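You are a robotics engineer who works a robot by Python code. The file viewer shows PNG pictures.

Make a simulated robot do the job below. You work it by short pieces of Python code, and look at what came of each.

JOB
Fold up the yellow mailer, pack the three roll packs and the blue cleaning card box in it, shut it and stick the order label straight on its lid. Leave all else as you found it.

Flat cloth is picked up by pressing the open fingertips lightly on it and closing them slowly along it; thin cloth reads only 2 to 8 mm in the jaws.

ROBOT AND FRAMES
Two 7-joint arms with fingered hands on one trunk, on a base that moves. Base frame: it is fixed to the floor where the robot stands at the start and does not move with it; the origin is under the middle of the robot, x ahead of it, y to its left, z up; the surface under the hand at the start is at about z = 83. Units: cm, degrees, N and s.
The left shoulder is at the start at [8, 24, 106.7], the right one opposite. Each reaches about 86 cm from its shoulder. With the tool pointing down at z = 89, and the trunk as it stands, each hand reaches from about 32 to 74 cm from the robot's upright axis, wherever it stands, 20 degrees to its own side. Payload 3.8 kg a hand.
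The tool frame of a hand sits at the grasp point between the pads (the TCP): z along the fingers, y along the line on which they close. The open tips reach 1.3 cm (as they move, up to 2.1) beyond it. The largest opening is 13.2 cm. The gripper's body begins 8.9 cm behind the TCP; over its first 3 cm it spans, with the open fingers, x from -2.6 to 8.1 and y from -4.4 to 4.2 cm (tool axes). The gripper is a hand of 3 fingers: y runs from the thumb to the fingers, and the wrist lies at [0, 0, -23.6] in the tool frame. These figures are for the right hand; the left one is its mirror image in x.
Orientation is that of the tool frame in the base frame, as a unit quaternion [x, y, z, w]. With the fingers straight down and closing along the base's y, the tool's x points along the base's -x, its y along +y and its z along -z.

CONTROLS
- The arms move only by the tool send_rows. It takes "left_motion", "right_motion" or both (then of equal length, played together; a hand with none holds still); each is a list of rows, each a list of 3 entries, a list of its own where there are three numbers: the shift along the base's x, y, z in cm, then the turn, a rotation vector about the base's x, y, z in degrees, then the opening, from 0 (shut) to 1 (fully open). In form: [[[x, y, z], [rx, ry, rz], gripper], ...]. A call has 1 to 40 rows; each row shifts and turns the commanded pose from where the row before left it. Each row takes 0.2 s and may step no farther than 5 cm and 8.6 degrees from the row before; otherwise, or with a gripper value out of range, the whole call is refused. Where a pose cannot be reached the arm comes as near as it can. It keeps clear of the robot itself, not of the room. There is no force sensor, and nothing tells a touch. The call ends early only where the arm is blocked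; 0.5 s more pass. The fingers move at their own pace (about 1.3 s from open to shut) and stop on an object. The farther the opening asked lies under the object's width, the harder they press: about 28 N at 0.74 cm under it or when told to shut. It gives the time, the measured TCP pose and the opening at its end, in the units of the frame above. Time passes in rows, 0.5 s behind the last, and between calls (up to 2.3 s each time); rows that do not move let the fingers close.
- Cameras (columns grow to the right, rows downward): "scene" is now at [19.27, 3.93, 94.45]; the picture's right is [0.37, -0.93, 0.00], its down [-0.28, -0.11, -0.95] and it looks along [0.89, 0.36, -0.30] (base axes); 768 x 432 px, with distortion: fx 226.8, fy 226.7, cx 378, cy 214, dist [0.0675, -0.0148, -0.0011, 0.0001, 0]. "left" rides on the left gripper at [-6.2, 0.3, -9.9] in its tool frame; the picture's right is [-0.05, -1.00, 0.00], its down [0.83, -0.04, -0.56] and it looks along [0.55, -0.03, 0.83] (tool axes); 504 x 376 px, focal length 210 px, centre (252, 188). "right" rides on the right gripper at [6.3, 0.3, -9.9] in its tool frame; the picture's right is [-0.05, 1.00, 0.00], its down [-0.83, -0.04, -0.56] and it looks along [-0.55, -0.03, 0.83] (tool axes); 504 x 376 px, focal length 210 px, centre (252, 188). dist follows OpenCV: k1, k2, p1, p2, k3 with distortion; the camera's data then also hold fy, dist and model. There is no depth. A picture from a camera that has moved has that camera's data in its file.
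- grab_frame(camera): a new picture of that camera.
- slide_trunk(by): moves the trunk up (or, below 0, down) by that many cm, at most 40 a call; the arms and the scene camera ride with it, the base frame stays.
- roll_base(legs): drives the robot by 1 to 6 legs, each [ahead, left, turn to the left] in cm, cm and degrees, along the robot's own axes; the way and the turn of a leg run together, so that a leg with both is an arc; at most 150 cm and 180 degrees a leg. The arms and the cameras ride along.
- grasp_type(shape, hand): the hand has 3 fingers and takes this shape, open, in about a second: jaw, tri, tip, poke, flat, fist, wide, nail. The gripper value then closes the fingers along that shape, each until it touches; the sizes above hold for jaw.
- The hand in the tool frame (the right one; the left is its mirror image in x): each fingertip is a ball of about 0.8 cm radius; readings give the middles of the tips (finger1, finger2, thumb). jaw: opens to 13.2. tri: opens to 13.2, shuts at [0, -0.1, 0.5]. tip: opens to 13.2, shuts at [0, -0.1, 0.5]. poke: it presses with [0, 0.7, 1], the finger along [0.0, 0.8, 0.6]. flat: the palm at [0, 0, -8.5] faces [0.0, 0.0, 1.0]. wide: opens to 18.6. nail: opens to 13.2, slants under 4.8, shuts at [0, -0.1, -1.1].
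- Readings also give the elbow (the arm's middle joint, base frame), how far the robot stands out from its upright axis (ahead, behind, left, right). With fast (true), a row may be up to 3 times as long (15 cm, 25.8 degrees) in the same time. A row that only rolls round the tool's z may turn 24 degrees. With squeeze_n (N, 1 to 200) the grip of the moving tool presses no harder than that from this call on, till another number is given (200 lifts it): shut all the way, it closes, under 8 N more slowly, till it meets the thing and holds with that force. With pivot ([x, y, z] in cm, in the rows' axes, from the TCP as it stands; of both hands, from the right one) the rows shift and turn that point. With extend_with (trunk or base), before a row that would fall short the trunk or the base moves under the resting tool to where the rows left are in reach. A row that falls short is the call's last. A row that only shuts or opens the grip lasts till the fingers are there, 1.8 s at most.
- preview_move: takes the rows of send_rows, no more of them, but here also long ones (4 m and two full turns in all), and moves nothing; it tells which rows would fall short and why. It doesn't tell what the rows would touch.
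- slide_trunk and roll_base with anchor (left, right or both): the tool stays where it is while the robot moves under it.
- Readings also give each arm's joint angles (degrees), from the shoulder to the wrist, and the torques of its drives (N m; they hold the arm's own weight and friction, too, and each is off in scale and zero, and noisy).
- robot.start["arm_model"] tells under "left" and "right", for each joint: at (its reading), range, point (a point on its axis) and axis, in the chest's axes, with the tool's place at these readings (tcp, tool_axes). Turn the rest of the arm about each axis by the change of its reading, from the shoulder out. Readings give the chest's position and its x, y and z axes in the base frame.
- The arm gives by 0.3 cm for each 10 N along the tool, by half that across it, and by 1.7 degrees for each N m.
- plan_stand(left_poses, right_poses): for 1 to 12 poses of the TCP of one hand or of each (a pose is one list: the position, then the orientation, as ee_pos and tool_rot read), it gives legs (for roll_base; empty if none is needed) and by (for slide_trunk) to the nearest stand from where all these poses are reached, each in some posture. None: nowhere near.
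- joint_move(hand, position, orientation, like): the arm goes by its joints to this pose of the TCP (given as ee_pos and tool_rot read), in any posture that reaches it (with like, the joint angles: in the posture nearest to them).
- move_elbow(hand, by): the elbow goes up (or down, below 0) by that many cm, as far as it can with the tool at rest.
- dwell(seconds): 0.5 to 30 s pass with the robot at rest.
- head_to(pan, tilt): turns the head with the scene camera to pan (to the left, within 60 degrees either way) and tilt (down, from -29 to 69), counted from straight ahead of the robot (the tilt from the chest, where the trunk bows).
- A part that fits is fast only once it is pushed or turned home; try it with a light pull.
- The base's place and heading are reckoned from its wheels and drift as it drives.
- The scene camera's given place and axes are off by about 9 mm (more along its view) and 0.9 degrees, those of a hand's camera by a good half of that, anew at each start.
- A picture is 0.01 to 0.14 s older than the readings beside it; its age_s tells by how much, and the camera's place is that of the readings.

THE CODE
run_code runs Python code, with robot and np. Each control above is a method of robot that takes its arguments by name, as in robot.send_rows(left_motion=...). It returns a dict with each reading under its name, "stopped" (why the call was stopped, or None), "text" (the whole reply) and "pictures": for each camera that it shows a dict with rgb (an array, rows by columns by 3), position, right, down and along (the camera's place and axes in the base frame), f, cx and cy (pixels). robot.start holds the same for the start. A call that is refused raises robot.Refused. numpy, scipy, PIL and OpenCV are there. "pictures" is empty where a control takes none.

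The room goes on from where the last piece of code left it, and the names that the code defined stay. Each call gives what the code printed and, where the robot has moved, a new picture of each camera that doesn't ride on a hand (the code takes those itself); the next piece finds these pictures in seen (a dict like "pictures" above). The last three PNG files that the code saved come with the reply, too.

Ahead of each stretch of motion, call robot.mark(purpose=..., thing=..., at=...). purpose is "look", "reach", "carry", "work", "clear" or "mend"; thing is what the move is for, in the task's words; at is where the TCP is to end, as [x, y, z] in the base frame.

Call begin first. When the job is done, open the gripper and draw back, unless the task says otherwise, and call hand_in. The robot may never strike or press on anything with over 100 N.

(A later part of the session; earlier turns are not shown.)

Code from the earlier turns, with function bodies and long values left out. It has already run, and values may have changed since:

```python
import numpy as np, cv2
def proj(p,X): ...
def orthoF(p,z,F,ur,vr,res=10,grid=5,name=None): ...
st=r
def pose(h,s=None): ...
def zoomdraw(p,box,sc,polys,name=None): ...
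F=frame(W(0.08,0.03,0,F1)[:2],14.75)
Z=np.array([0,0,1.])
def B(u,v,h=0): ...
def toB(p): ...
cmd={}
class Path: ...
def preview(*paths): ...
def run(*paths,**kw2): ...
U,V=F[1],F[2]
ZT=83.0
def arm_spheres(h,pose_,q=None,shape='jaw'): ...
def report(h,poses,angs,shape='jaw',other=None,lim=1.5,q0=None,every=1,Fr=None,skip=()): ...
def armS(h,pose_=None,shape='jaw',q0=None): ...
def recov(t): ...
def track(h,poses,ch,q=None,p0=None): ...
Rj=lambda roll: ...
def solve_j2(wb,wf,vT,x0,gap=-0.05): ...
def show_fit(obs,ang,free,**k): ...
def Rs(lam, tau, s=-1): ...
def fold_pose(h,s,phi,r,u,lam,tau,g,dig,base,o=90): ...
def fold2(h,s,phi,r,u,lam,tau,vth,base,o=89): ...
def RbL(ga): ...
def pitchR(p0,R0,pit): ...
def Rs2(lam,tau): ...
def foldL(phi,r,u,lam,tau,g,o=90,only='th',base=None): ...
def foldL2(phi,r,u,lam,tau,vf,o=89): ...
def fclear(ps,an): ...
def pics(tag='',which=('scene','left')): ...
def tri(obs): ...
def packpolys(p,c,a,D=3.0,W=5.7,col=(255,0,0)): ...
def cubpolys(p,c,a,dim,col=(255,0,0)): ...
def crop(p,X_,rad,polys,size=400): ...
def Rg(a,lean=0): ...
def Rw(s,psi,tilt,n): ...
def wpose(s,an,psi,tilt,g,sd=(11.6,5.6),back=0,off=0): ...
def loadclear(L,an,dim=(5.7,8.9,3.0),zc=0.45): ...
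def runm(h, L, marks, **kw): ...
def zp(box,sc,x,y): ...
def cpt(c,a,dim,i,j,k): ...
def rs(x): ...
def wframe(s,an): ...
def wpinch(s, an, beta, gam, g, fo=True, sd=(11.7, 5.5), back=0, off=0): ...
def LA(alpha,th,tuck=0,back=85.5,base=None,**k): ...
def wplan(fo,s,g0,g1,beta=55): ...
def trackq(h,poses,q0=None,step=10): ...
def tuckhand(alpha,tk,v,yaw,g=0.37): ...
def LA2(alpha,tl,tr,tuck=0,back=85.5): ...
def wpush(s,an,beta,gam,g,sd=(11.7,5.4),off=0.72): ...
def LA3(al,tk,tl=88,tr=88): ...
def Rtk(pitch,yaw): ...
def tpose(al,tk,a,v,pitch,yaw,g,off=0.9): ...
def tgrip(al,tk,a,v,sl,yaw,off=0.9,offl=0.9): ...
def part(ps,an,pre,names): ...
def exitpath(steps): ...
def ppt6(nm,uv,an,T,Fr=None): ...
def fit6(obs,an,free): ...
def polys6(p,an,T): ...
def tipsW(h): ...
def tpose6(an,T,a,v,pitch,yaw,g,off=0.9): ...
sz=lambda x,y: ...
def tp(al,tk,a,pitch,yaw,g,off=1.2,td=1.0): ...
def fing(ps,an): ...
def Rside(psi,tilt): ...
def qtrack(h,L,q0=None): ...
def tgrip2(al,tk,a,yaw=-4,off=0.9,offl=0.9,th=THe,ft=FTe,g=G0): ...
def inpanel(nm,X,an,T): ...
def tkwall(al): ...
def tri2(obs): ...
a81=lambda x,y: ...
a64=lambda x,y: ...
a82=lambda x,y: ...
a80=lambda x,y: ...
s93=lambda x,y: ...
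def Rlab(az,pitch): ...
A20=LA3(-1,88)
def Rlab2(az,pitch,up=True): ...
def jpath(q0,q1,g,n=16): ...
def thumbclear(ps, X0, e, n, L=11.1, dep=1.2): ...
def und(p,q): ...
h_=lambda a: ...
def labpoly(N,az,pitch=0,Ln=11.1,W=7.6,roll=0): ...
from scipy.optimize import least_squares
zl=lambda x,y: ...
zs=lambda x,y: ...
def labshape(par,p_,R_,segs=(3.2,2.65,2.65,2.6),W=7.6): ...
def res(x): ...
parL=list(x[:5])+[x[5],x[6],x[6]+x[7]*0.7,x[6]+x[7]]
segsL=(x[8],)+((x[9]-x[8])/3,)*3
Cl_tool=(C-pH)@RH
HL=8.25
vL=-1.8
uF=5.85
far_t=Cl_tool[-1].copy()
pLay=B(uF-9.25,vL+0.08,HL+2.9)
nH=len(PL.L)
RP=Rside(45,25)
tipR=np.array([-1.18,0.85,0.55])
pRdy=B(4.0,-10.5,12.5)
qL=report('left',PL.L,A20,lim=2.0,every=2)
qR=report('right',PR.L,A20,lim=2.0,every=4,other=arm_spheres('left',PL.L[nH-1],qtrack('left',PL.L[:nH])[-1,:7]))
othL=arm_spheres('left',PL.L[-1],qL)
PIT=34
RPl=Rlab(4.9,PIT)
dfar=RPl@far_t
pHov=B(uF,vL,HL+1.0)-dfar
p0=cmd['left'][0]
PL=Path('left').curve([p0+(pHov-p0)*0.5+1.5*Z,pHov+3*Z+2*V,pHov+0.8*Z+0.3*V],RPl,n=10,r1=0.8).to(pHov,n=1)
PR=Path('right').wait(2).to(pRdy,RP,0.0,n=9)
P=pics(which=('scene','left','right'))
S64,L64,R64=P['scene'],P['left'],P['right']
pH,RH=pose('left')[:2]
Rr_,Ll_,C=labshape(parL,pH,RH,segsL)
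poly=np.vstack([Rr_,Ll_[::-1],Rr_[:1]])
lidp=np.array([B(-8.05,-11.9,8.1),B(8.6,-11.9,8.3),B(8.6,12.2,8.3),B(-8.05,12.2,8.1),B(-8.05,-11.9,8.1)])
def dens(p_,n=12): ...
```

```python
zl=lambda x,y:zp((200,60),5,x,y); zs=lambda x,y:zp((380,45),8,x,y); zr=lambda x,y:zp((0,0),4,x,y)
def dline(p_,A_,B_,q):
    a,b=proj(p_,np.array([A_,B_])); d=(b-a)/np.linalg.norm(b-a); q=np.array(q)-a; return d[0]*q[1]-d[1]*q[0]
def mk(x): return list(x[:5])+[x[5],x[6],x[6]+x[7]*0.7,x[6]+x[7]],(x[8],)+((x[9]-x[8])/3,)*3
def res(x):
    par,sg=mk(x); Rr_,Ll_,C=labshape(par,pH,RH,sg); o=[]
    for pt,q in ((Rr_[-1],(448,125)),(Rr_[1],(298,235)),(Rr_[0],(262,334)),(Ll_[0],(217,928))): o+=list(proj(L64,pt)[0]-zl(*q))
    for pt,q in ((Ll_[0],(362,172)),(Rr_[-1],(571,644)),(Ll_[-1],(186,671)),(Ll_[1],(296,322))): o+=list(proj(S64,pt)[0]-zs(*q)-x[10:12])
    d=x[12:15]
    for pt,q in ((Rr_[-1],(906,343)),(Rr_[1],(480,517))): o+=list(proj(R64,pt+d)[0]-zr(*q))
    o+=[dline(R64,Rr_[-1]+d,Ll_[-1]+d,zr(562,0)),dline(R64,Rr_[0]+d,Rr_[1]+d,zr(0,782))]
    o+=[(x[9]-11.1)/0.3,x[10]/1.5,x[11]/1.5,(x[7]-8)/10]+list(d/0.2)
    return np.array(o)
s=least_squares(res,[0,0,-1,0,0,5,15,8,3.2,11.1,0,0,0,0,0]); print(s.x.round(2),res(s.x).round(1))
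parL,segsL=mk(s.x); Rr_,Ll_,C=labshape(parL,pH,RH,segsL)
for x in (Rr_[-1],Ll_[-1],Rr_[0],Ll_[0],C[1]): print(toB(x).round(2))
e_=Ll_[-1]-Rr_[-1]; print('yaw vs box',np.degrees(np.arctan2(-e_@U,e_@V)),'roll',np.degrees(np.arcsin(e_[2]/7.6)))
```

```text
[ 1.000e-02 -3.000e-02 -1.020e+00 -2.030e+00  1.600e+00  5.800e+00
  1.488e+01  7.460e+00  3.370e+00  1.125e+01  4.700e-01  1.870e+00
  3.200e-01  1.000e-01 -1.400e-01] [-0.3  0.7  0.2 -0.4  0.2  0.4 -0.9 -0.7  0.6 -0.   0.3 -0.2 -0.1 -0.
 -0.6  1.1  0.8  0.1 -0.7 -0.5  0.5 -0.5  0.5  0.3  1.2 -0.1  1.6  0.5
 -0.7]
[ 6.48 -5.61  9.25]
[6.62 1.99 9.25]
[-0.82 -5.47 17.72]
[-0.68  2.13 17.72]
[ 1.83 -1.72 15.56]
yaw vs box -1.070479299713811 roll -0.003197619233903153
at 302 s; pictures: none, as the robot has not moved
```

```python
RPl=Rlab(5.6,34)
Ef=B(5.75,vL,8.28)
PL=Path('left')
for a_,rad in ((51.2,10.03),(44,10.05),(36,10.03),(28,10.0),(21,9.95),(17.3,9.9)):
    PL.to(Ef+rad*(-np.cos(np.radians(a_))*U+np.sin(np.radians(a_))*Z),RPl,n=1)
qL=report('left',PL.L,A20,lim=2.0,other=armS('right'))
r=runm('left',PL.L,[(0,'carry','order label')])
P=pics(which=('scene','left','right'))
S65,L65,R65=P['scene'],P['left'],P['right']
orthoF(R65,ZT+8.3,F,(-11,11),(-15,15),res=36,grid=2,name='a.png')
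```

```text
0 [-0.5 -1.8 16.1] q [108, 12, -93, 95, -134, 97, -59]  {}
1 [-1.5 -1.8 15.3] q [108, 11, -93, 96, -134, 98, -57]  {}
2 [-2.4 -1.8 14.2] q [107, 10, -94, 96, -135, 99, -56]  {}
3 [-3.1 -1.8 13. ] q [106, 9, -95, 96, -135, 99, -54]  {}
4 [-3.5 -1.8 11.8] q [105, 8, -96, 96, -136, 99, -53]  {'front': (1.26, 'thp'), 'lid': (1.57, 'thp'), 'tuck': (1.63, 'thp')}
5 [-3.7 -1.8 11.2] q [105, 8, -96, 96, -136, 99, -53]  {'front': (0.71, 'thp'), 'lid': (0.99, 'thm'), 'tuck': (1.08, 'thm')}
t 303.3 rows 6 stopped: None
  left box [-3.45 -1.96 11.35] meas-cmd [ 0.26 -0.16  0.13] drot [-0.2  0.1  0.2] w 0.24 tips [[-1.16, 0.74, 0.44], [1.3, 0.65, 0.31], [0.03, -0.65, 0.24]] q [106.7, 7.6, -98.0, 95.4, -134.3, 97.3, -51.3]
  right box [  3.92 -10.48  12.51] meas-cmd [-0.08  0.02  0.01] drot [-0.  -0.1  0. ] w 0.0 tips [[1.18, 0.31, 0.57], [-1.18, 0.37, 0.39], [0.05, -0.23, 0.32]] q [69.4, 55.9, -48.0, 91.7, 82.8, -74.8, 81.1]
at 303 s; pictures: scene, l.png, r.png, a.png
```

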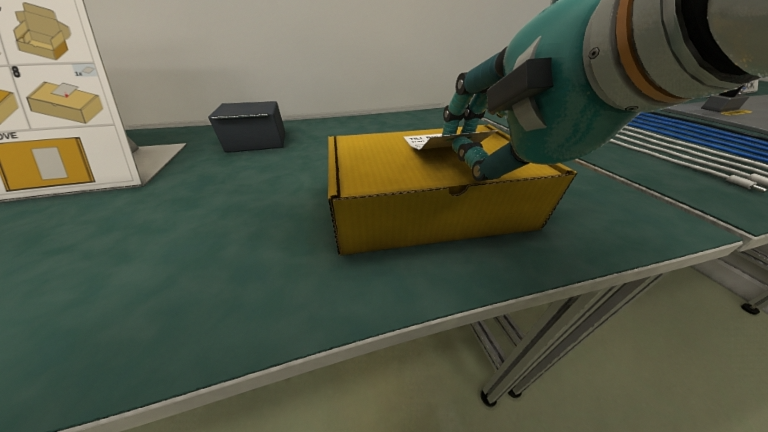

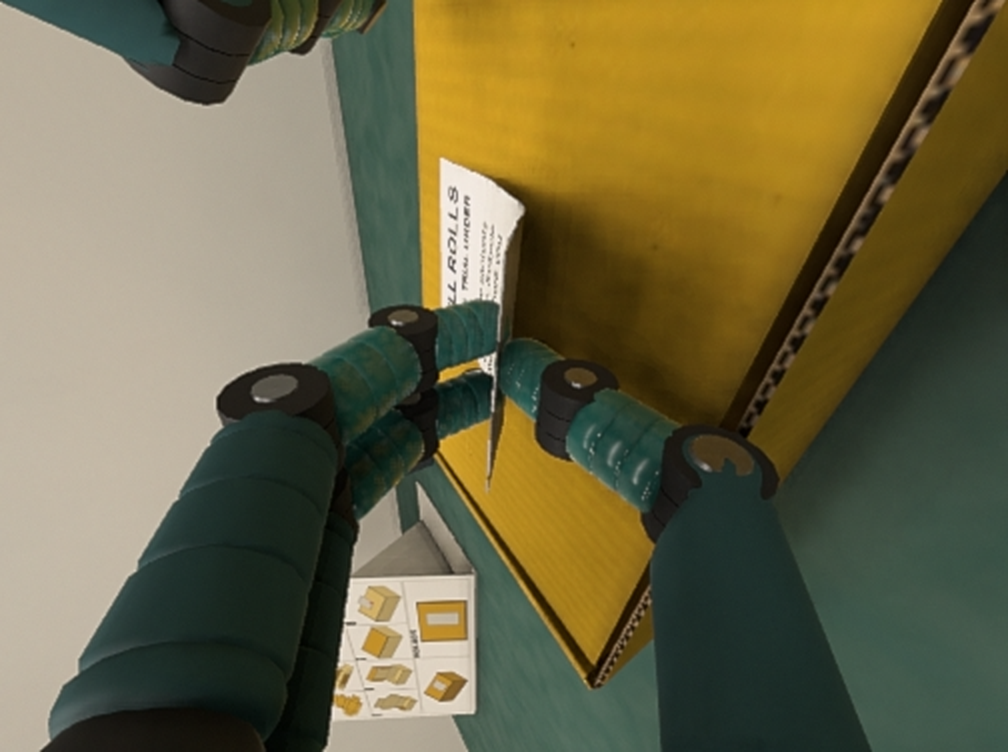

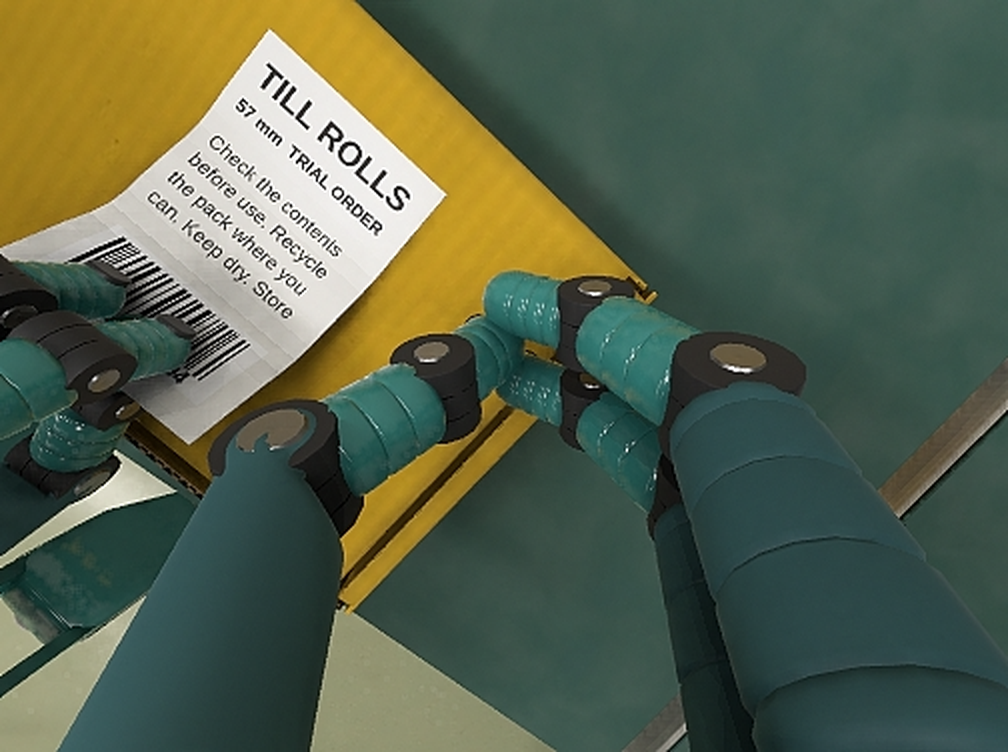

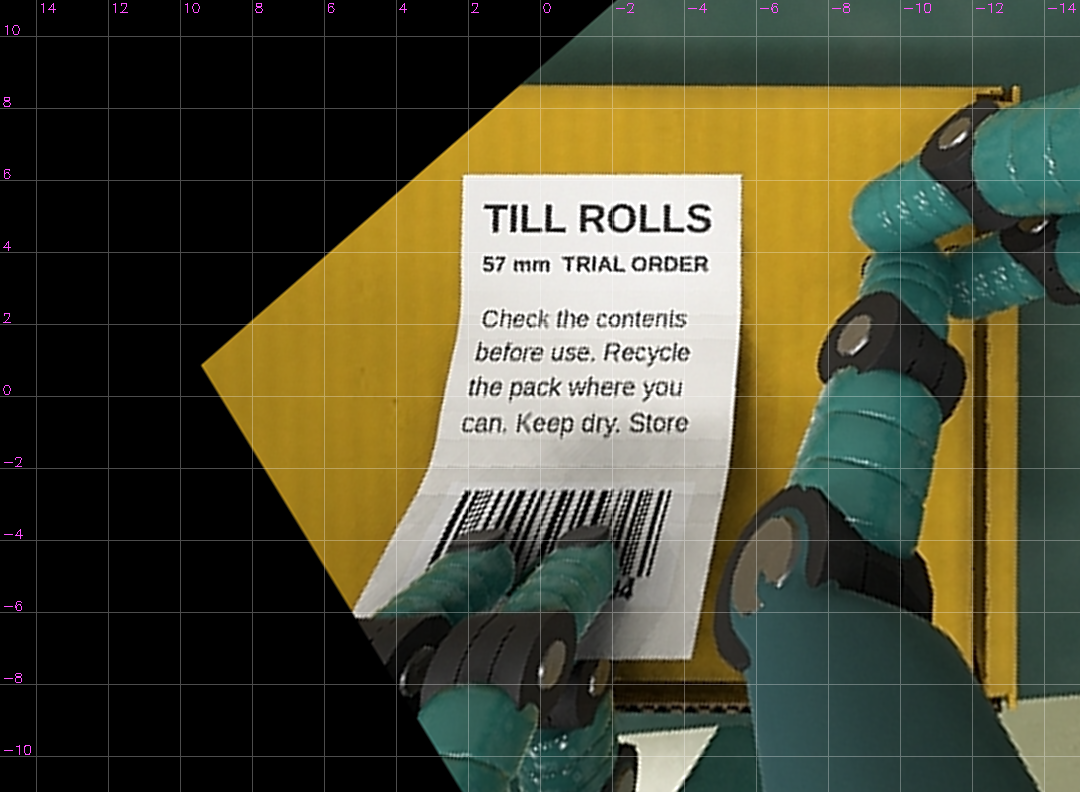

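```python
tipR=np.array([-1.18,0.37,0.39])
uP=5.0; vP=-1.7
def prs(u,d,v=vP): return B(u,v,8.3+0.8-d)-RP@tipR
p0=cmd['right'][0]
PR=Path('right').curve([prs(uP,-2.2),prs(uP,-0.7)],RP,0.0,n=4).to(prs(uP,0.0),n=1).to(prs(uP,0.45),n=1).wait(1)
qR=report('right',PR.L,A20,lim=2.0,other=armS('left'))
tq0=np.array(st['right_joint torques']) if 'right_joint torques' in st else None
print([k for k in st if k.startswith('right')])
r=runm('right',PR.L,[(0,'work','order label')])
P=pics(which=('scene','left','right'))
S66,L66,R66=P['scene'],P['left'],P['right']
print([toB(t).round(2) for t in tipsW('right')])
```

```text
0 [ 4.4 -8.  12.4] q [71, 53, -49, 92, 81, -75, 84]  {}
1 [ 4.7 -5.4 12.2] q [72, 50, -51, 91, 79, -75, 87]  {'lid': (1.86, 'f2d')}
2 [ 5.1 -2.9 11.8] q [73, 47, -52, 91, 77, -75, 90]  {'lid': (1.48, 'f2d')}
3 [ 5.4 -0.8 10.7] q [74, 44, -53, 90, 75, -74, 91]  {'back': (1.91, 'f1d'), 'lid': (0.32, 'f2d')}
4 [ 5.4 -0.8 10. ] q [73, 44, -53, 90, 75, -73, 91]  {'back': (1.37, 'f1d'), 'lid': (-0.38, 'f2d')}
5 [ 5.4 -0.8  9.5] q [73, 44, -54, 89, 74, -73, 91]  {'back': (1.08, 'f1d'), 'lid': (-0.83, 'f2d')}
6 [ 5.4 -0.8  9.5] q [73, 44, -54, 89, 74, -73, 91]  {'back': (1.08, 'f1d'), 'lid': (-0.83, 'f2d')}
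['right_ee_pos', 'right_tool_rot', 'right_grip_width', 'right_shape', 'right_fingertips', 'right_joint angles', 'right_joint torques', 'right_elbow']
t 305.0 rows 7 stopped: None
  left box [-3.51 -1.83 11.2 ] meas-cmd [ 0.19 -0.03 -0.02] drot [-0.1  0.2  0.2] w 0.23 tips [[-1.16, 0.74, 0.44], [1.3, 0.65, 0.31], [0.03, -0.65, 0.24]] q [106.5, 7.6, -98.0, 95.3, -134.3, 97.1, -51.3]
  right box [ 5.33 -0.79 10.11] meas-cmd [-0.05  0.01  0.61] drot [ 0.2 -0.4  0.2] w 0.0 tips [[1.18, 0.31, 0.57], [-1.14, 0.27, 0.24], [0.05, -0.23, 0.32]] q [73.1, 43.8, -53.7, 89.6, 74.7, -72.9, 91.2]
[array([ 6.47, -0.08, 10.1 ]), array([ 4.87, -1.64,  9.4 ]), array([ 5.29, -0.5 ,  9.84])]
at 305 s; pictures: scene, s.png, l.png, r.png
```

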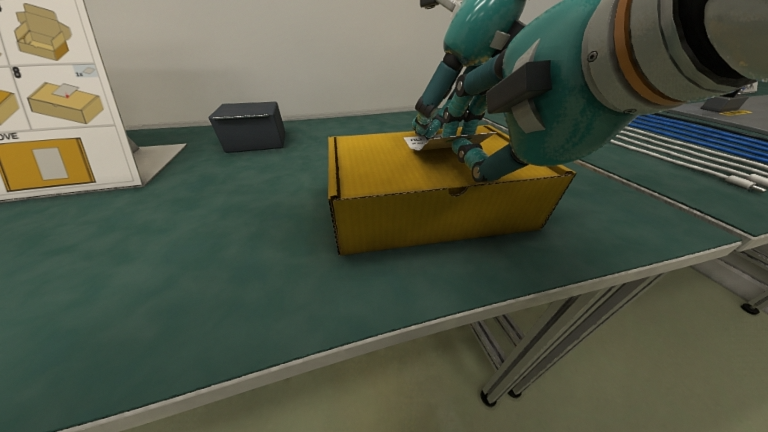

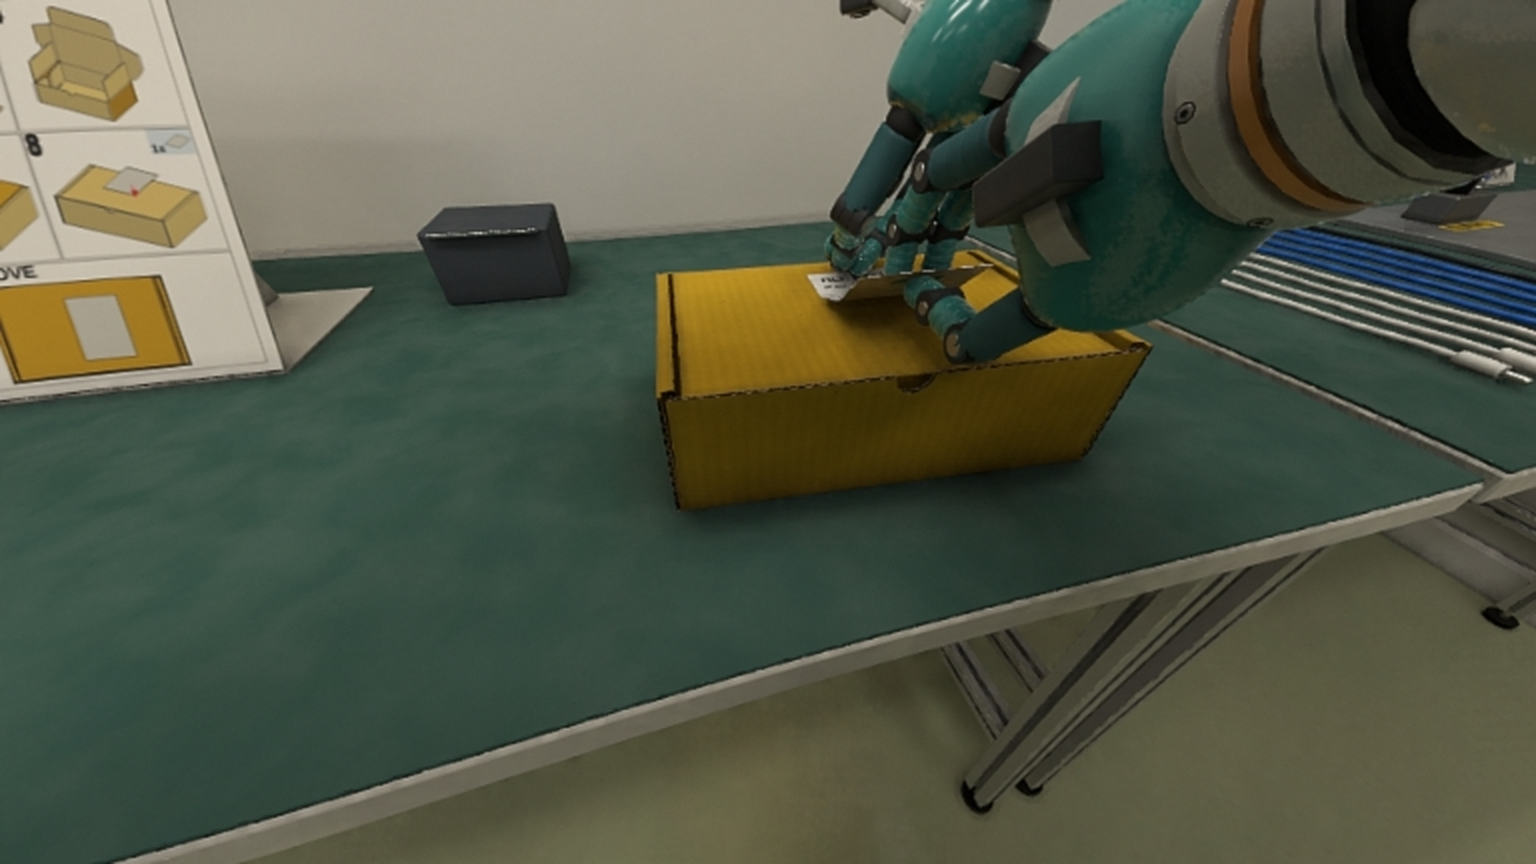

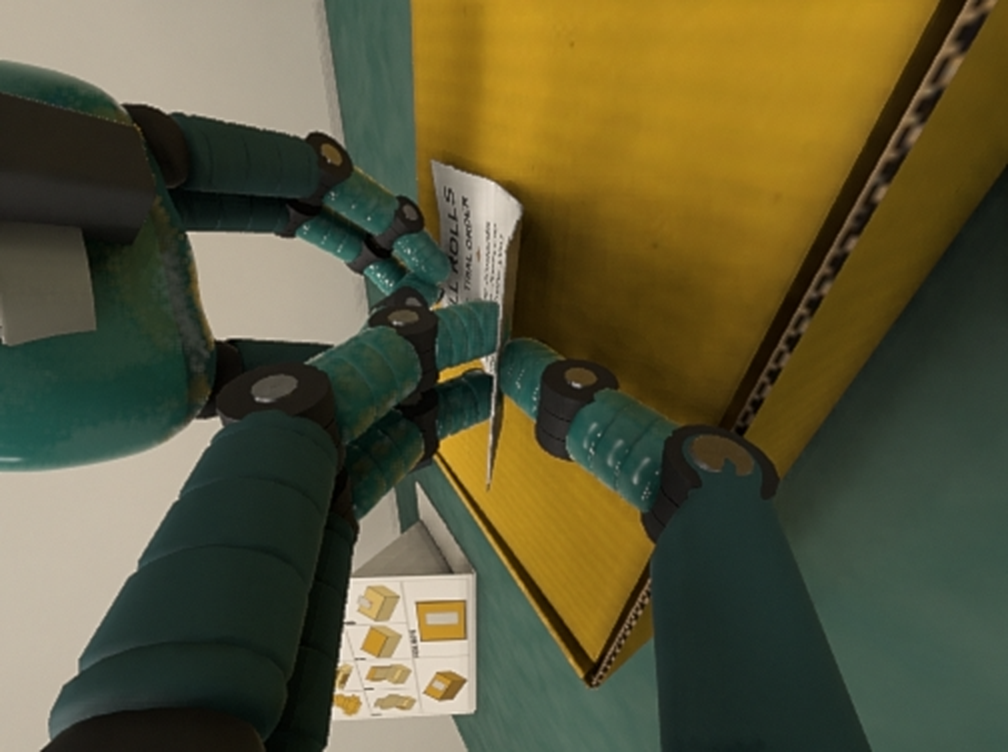

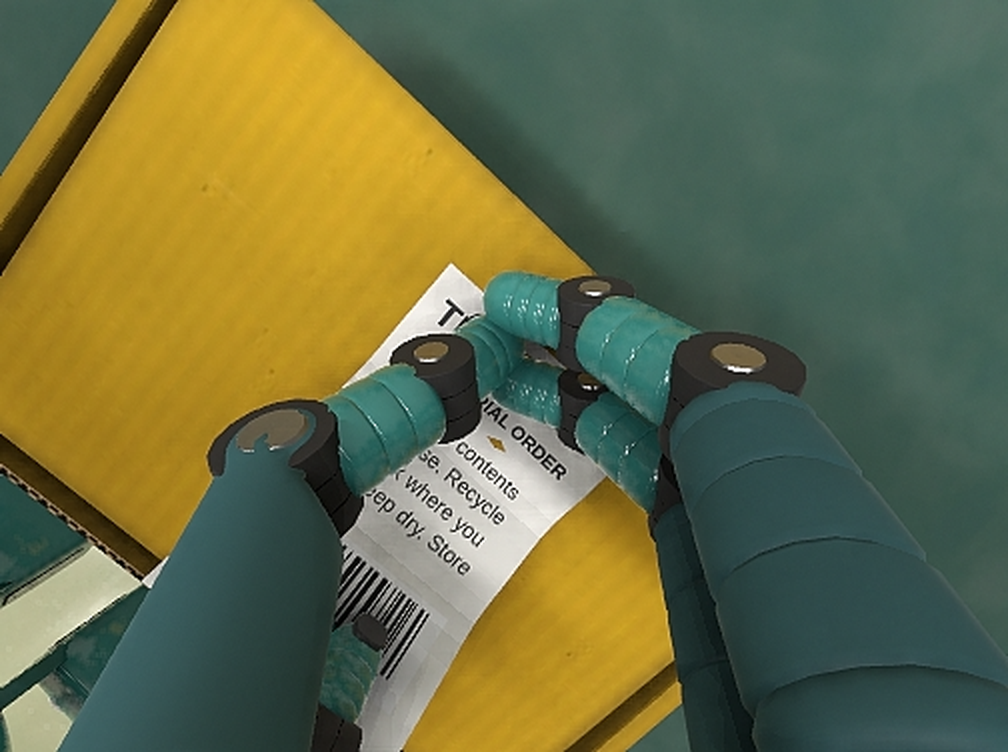

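```python
zoomdraw(L66,(190,60,290,200),7,[],'a.png')
zoomdraw(R66,(130,110,340,376),4,[],'b.png')
orthoF(R66,ZT+8.3,F,(-11,11),(-15,15),res=36,grid=2,name='c.png')
print(tq0,st['right_joint torques'])
```

```text
[15.48  6.41  6.97  2.25 -0.08  0.38  0.08] [11.55, 3.84, 3.14, 2.72, 0.36, -0.49, 0.13]
at 305 s; pictures: a.png, b.png, c.png
```

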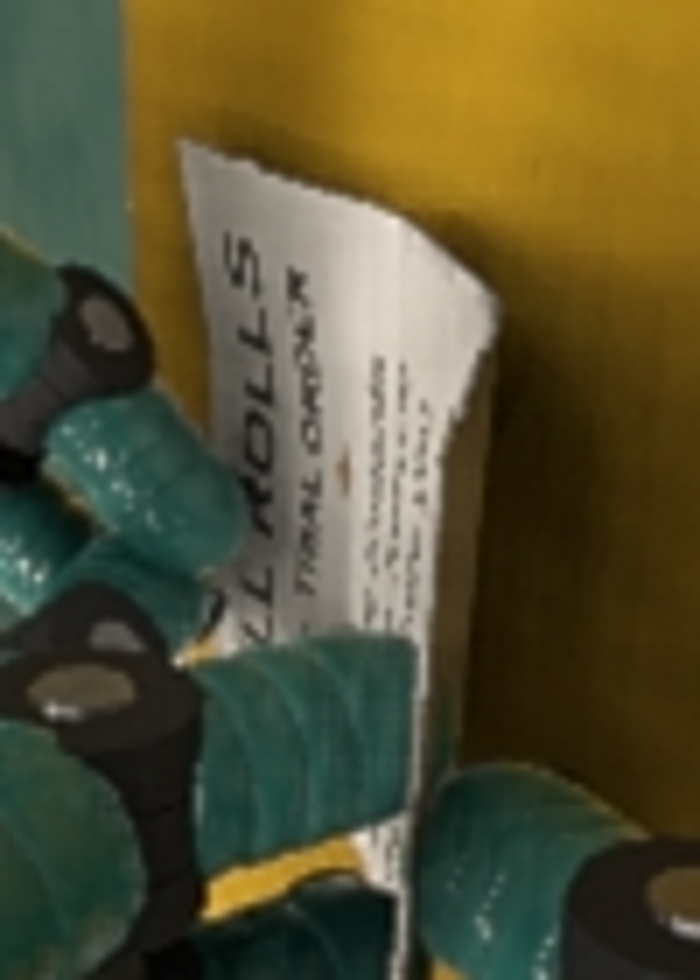

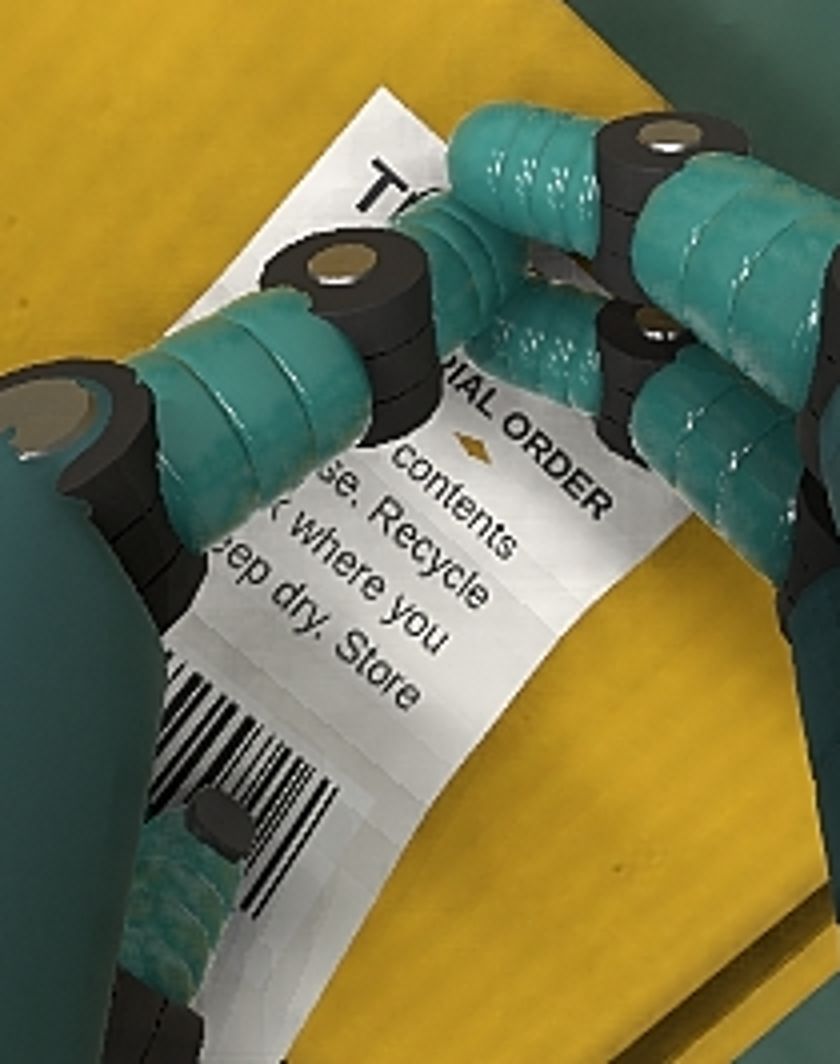

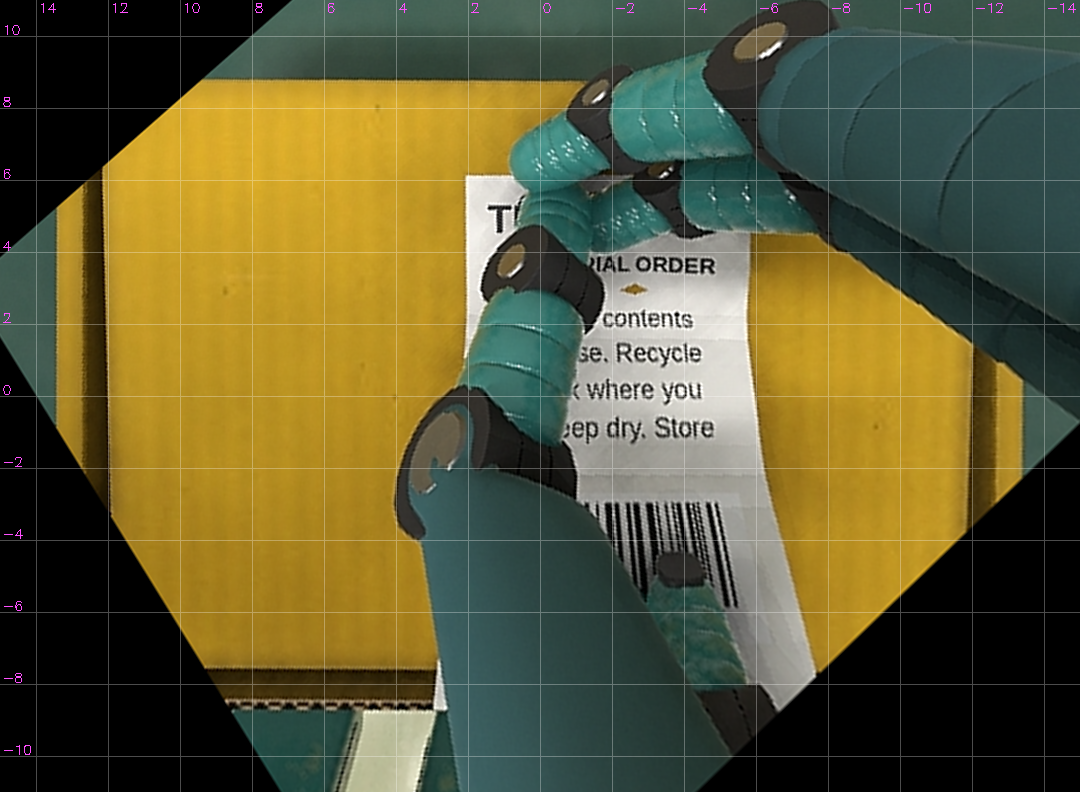

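```python
p0=cmd['left'][0]
p1=p0+0.55*RPl[:,1]
PL=Path('left').to(p1,g=0.12,n=1).wait(2).to(p1-1.0*RPl[:,2]-0.3*U,n=1).to(p1-2.2*RPl[:,2]-0.8*U,n=1).to(p1-3.2*RPl[:,2]-1.0*U+1.0*V,n=1)
PR=Path('right').to(prs(uP,0.1),n=2)
qL=report('left',PL.L,A20,lim=2.0,other=armS('right'))
preview(PL,PR)
```

```text
0 [-3.4 -1.8 11.7] q [107, 8, -98, 96, -134, 97, -52]  {'front': (0.83, 'thp'), 'lid': (0.83, 'thd'), 'tuck': (1.14, 'thm'), 'other': (1.41, 'f1p')}
1 [-3.4 -1.8 11.7] q [107, 8, -98, 96, -134, 97, -52]  {'front': (0.83, 'thp'), 'lid': (0.83, 'thd'), 'tuck': (1.14, 'thm'), 'other': (1.41, 'f1p')}
2 [-3.4 -1.8 11.7] q [107, 8, -98, 96, -134, 97, -52]  {'front': (0.83, 'thp'), 'lid': (0.83, 'thd'), 'tuck': (1.14, 'thm'), 'other': (1.41, 'f1p')}
3 [-4.5 -1.8 12.2] q [108, 8, -97, 97, -133, 99, -51]  {'front': (1.58, 'thm'), 'lid': (1.41, 'thd'), 'tuck': (1.9, 'thm')}
4 [-6.  -1.9 12.9] q [108, 7, -96, 99, -132, 101, -50]  {}
5 [-7.  -0.9 13.5] q [109, 8, -95, 103, -131, 103, -48]  {}
6 rows: every row is in reach
left fingertips at the last pose, as now bent (base frame): [[30.4, -3.2, 96.8], [30.1, -0.8, 96.8], [29.3, -2.1, 95.9]]
right fingertips at the last pose, as now bent (base frame): [[42.7, -0.4, 93.0], [41.2, -2.1, 92.2], [41.5, -0.8, 92.7]]
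at 305 s; pictures: scene
```

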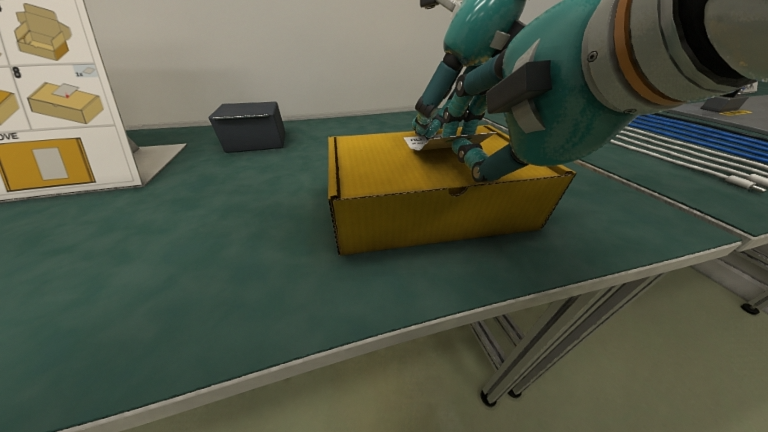

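```python
PL=Path('left').to(p1,n=1).to(g=0.12,n=1).wait(1).to(p1-1.0*RPl[:,2]-0.3*U,n=1).to(p1-2.2*RPl[:,2]-0.8*U,n=1).to(p1-3.2*RPl[:,2]-1.0*U+0.3*V,n=1)
PR=Path('right').to(prs(uP,0.15),n=1)
robot.mark(purpose='clear',thing='order label',at=[float(x) for x in PL.L[-1][0]])
r=run(PL,PR)
P=pics(which=('scene','left','right'))
S67,L67,R67=P['scene'],P['left'],P['right']
print([toB(t).round(2) for t in tipsW('right')])
```

```text
t 307.5 rows 6 stopped: None
  left box [-6.89 -1.69 13.52] meas-cmd [ 0.16 -0.09  0.05] drot [-0.2  0.1  0.2] w 1.68 tips [[-1.19, 1.6, 0.51], [1.19, 1.49, 0.49], [-0.01, -1.63, 0.3]] q [112.3, 6.6, -97.9, 100.7, -128.0, 99.5, -46.0]
  right box [ 5.24 -0.73 10.14] meas-cmd [-0.14  0.07  0.34] drot [ 0.3 -0.1  0.2] w 0.0 tips [[1.18, 0.31, 0.57], [-1.14, 0.27, 0.24], [0.05, -0.23, 0.32]] q [73.0, 43.7, -53.7, 89.6, 74.8, -73.0, 91.2]
[array([ 6.38, -0.02, 10.13]), array([ 4.78, -1.58,  9.44]), array([ 5.2 , -0.44,  9.87])]
at 308 s; pictures: scene, s.png, l.png, r.png
```

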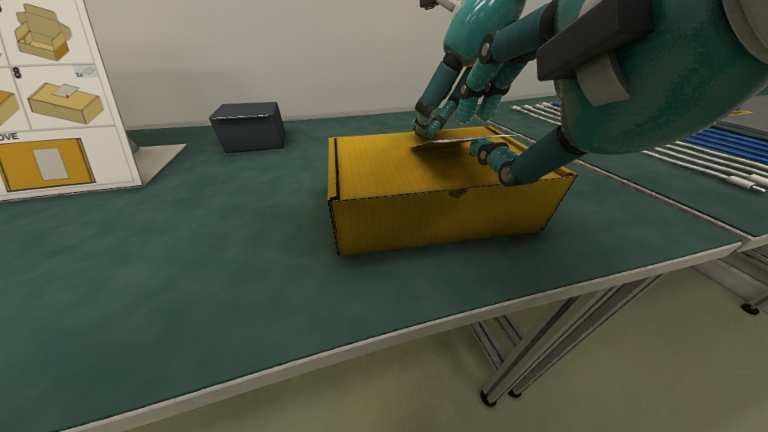

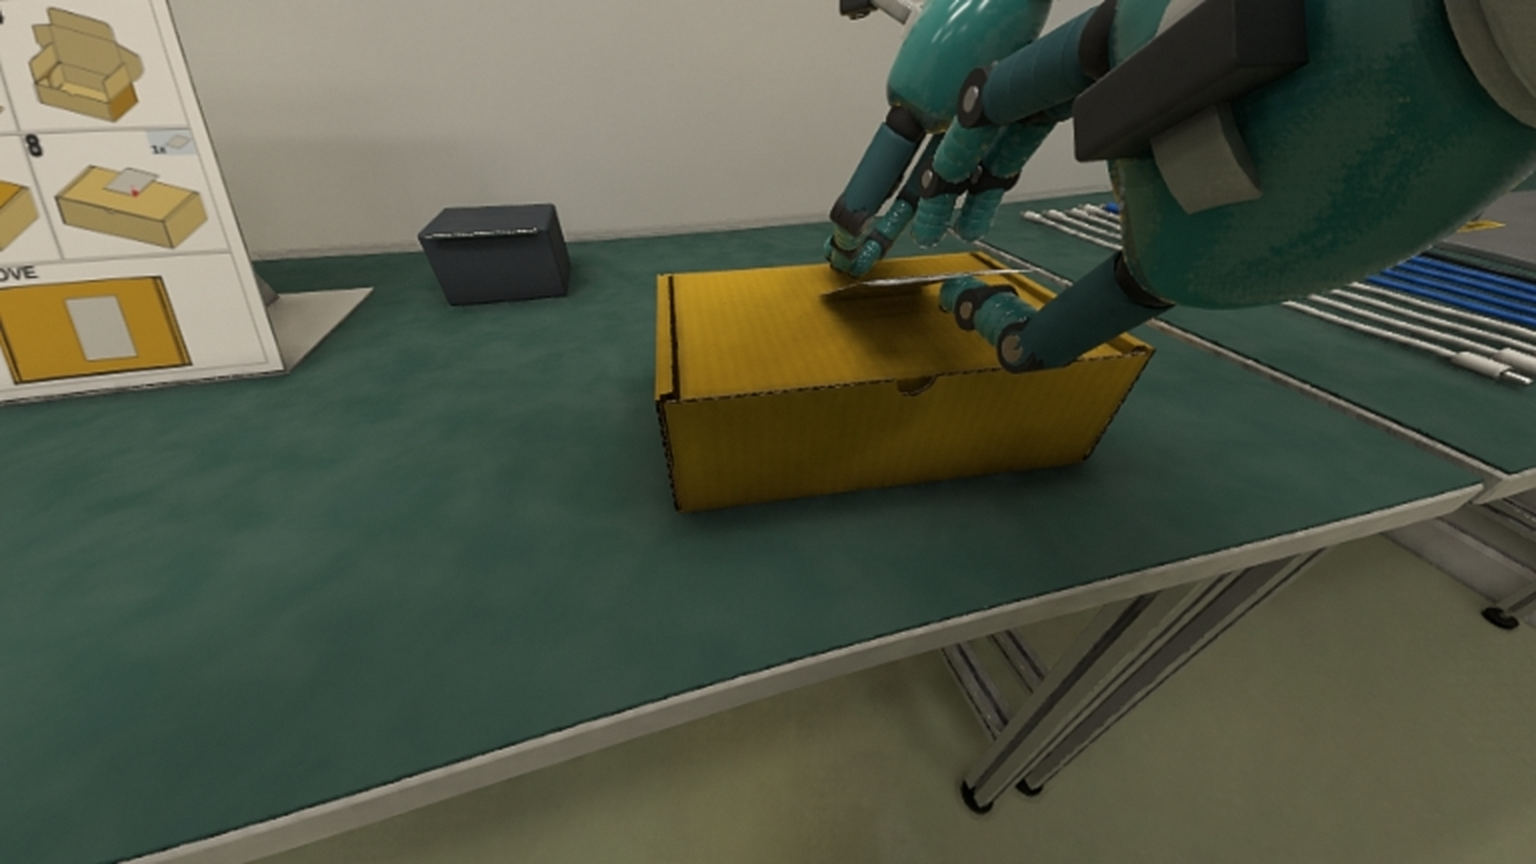

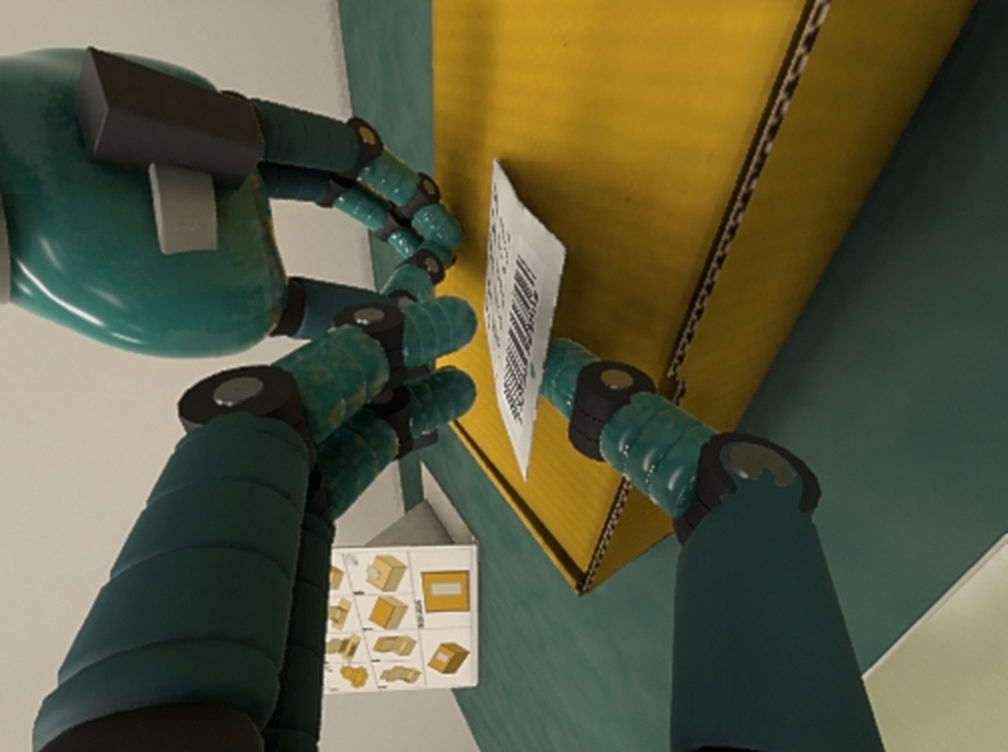

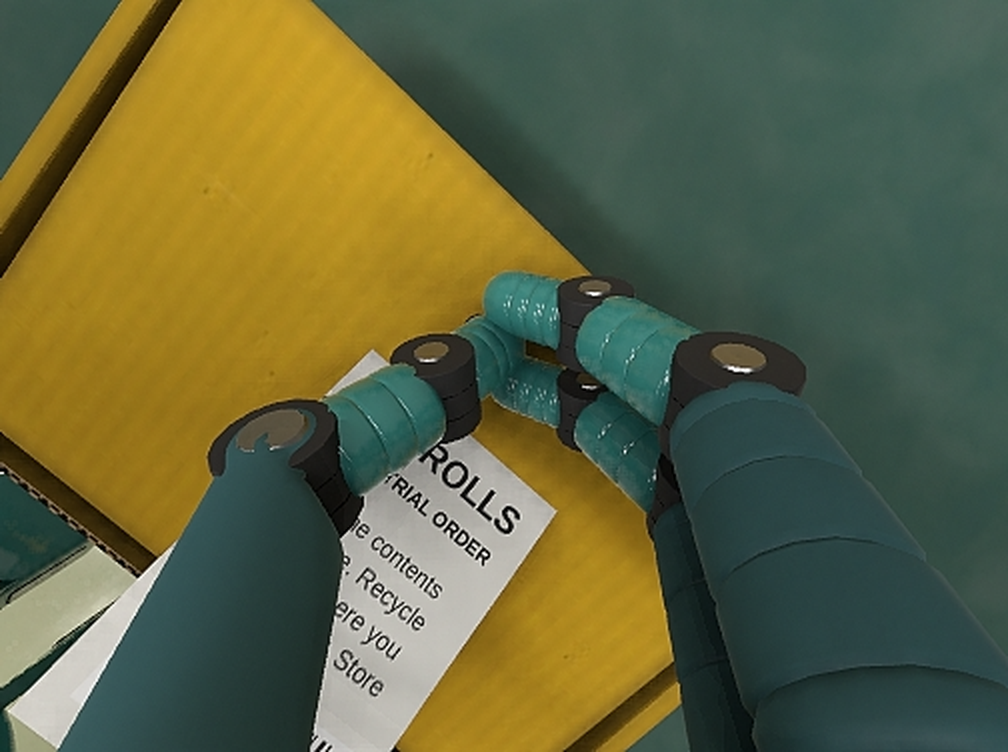

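```python
zoomdraw(L67,(210,65,340,255),5.5,[],'a.png')
zoomdraw(S67,(395,105,535,195),10,[],'b.png')
zoomdraw(R67,(0,160,300,376),4.5,[],'c.png')
```

```text
at 308 s; pictures: a.png, b.png, c.png
```

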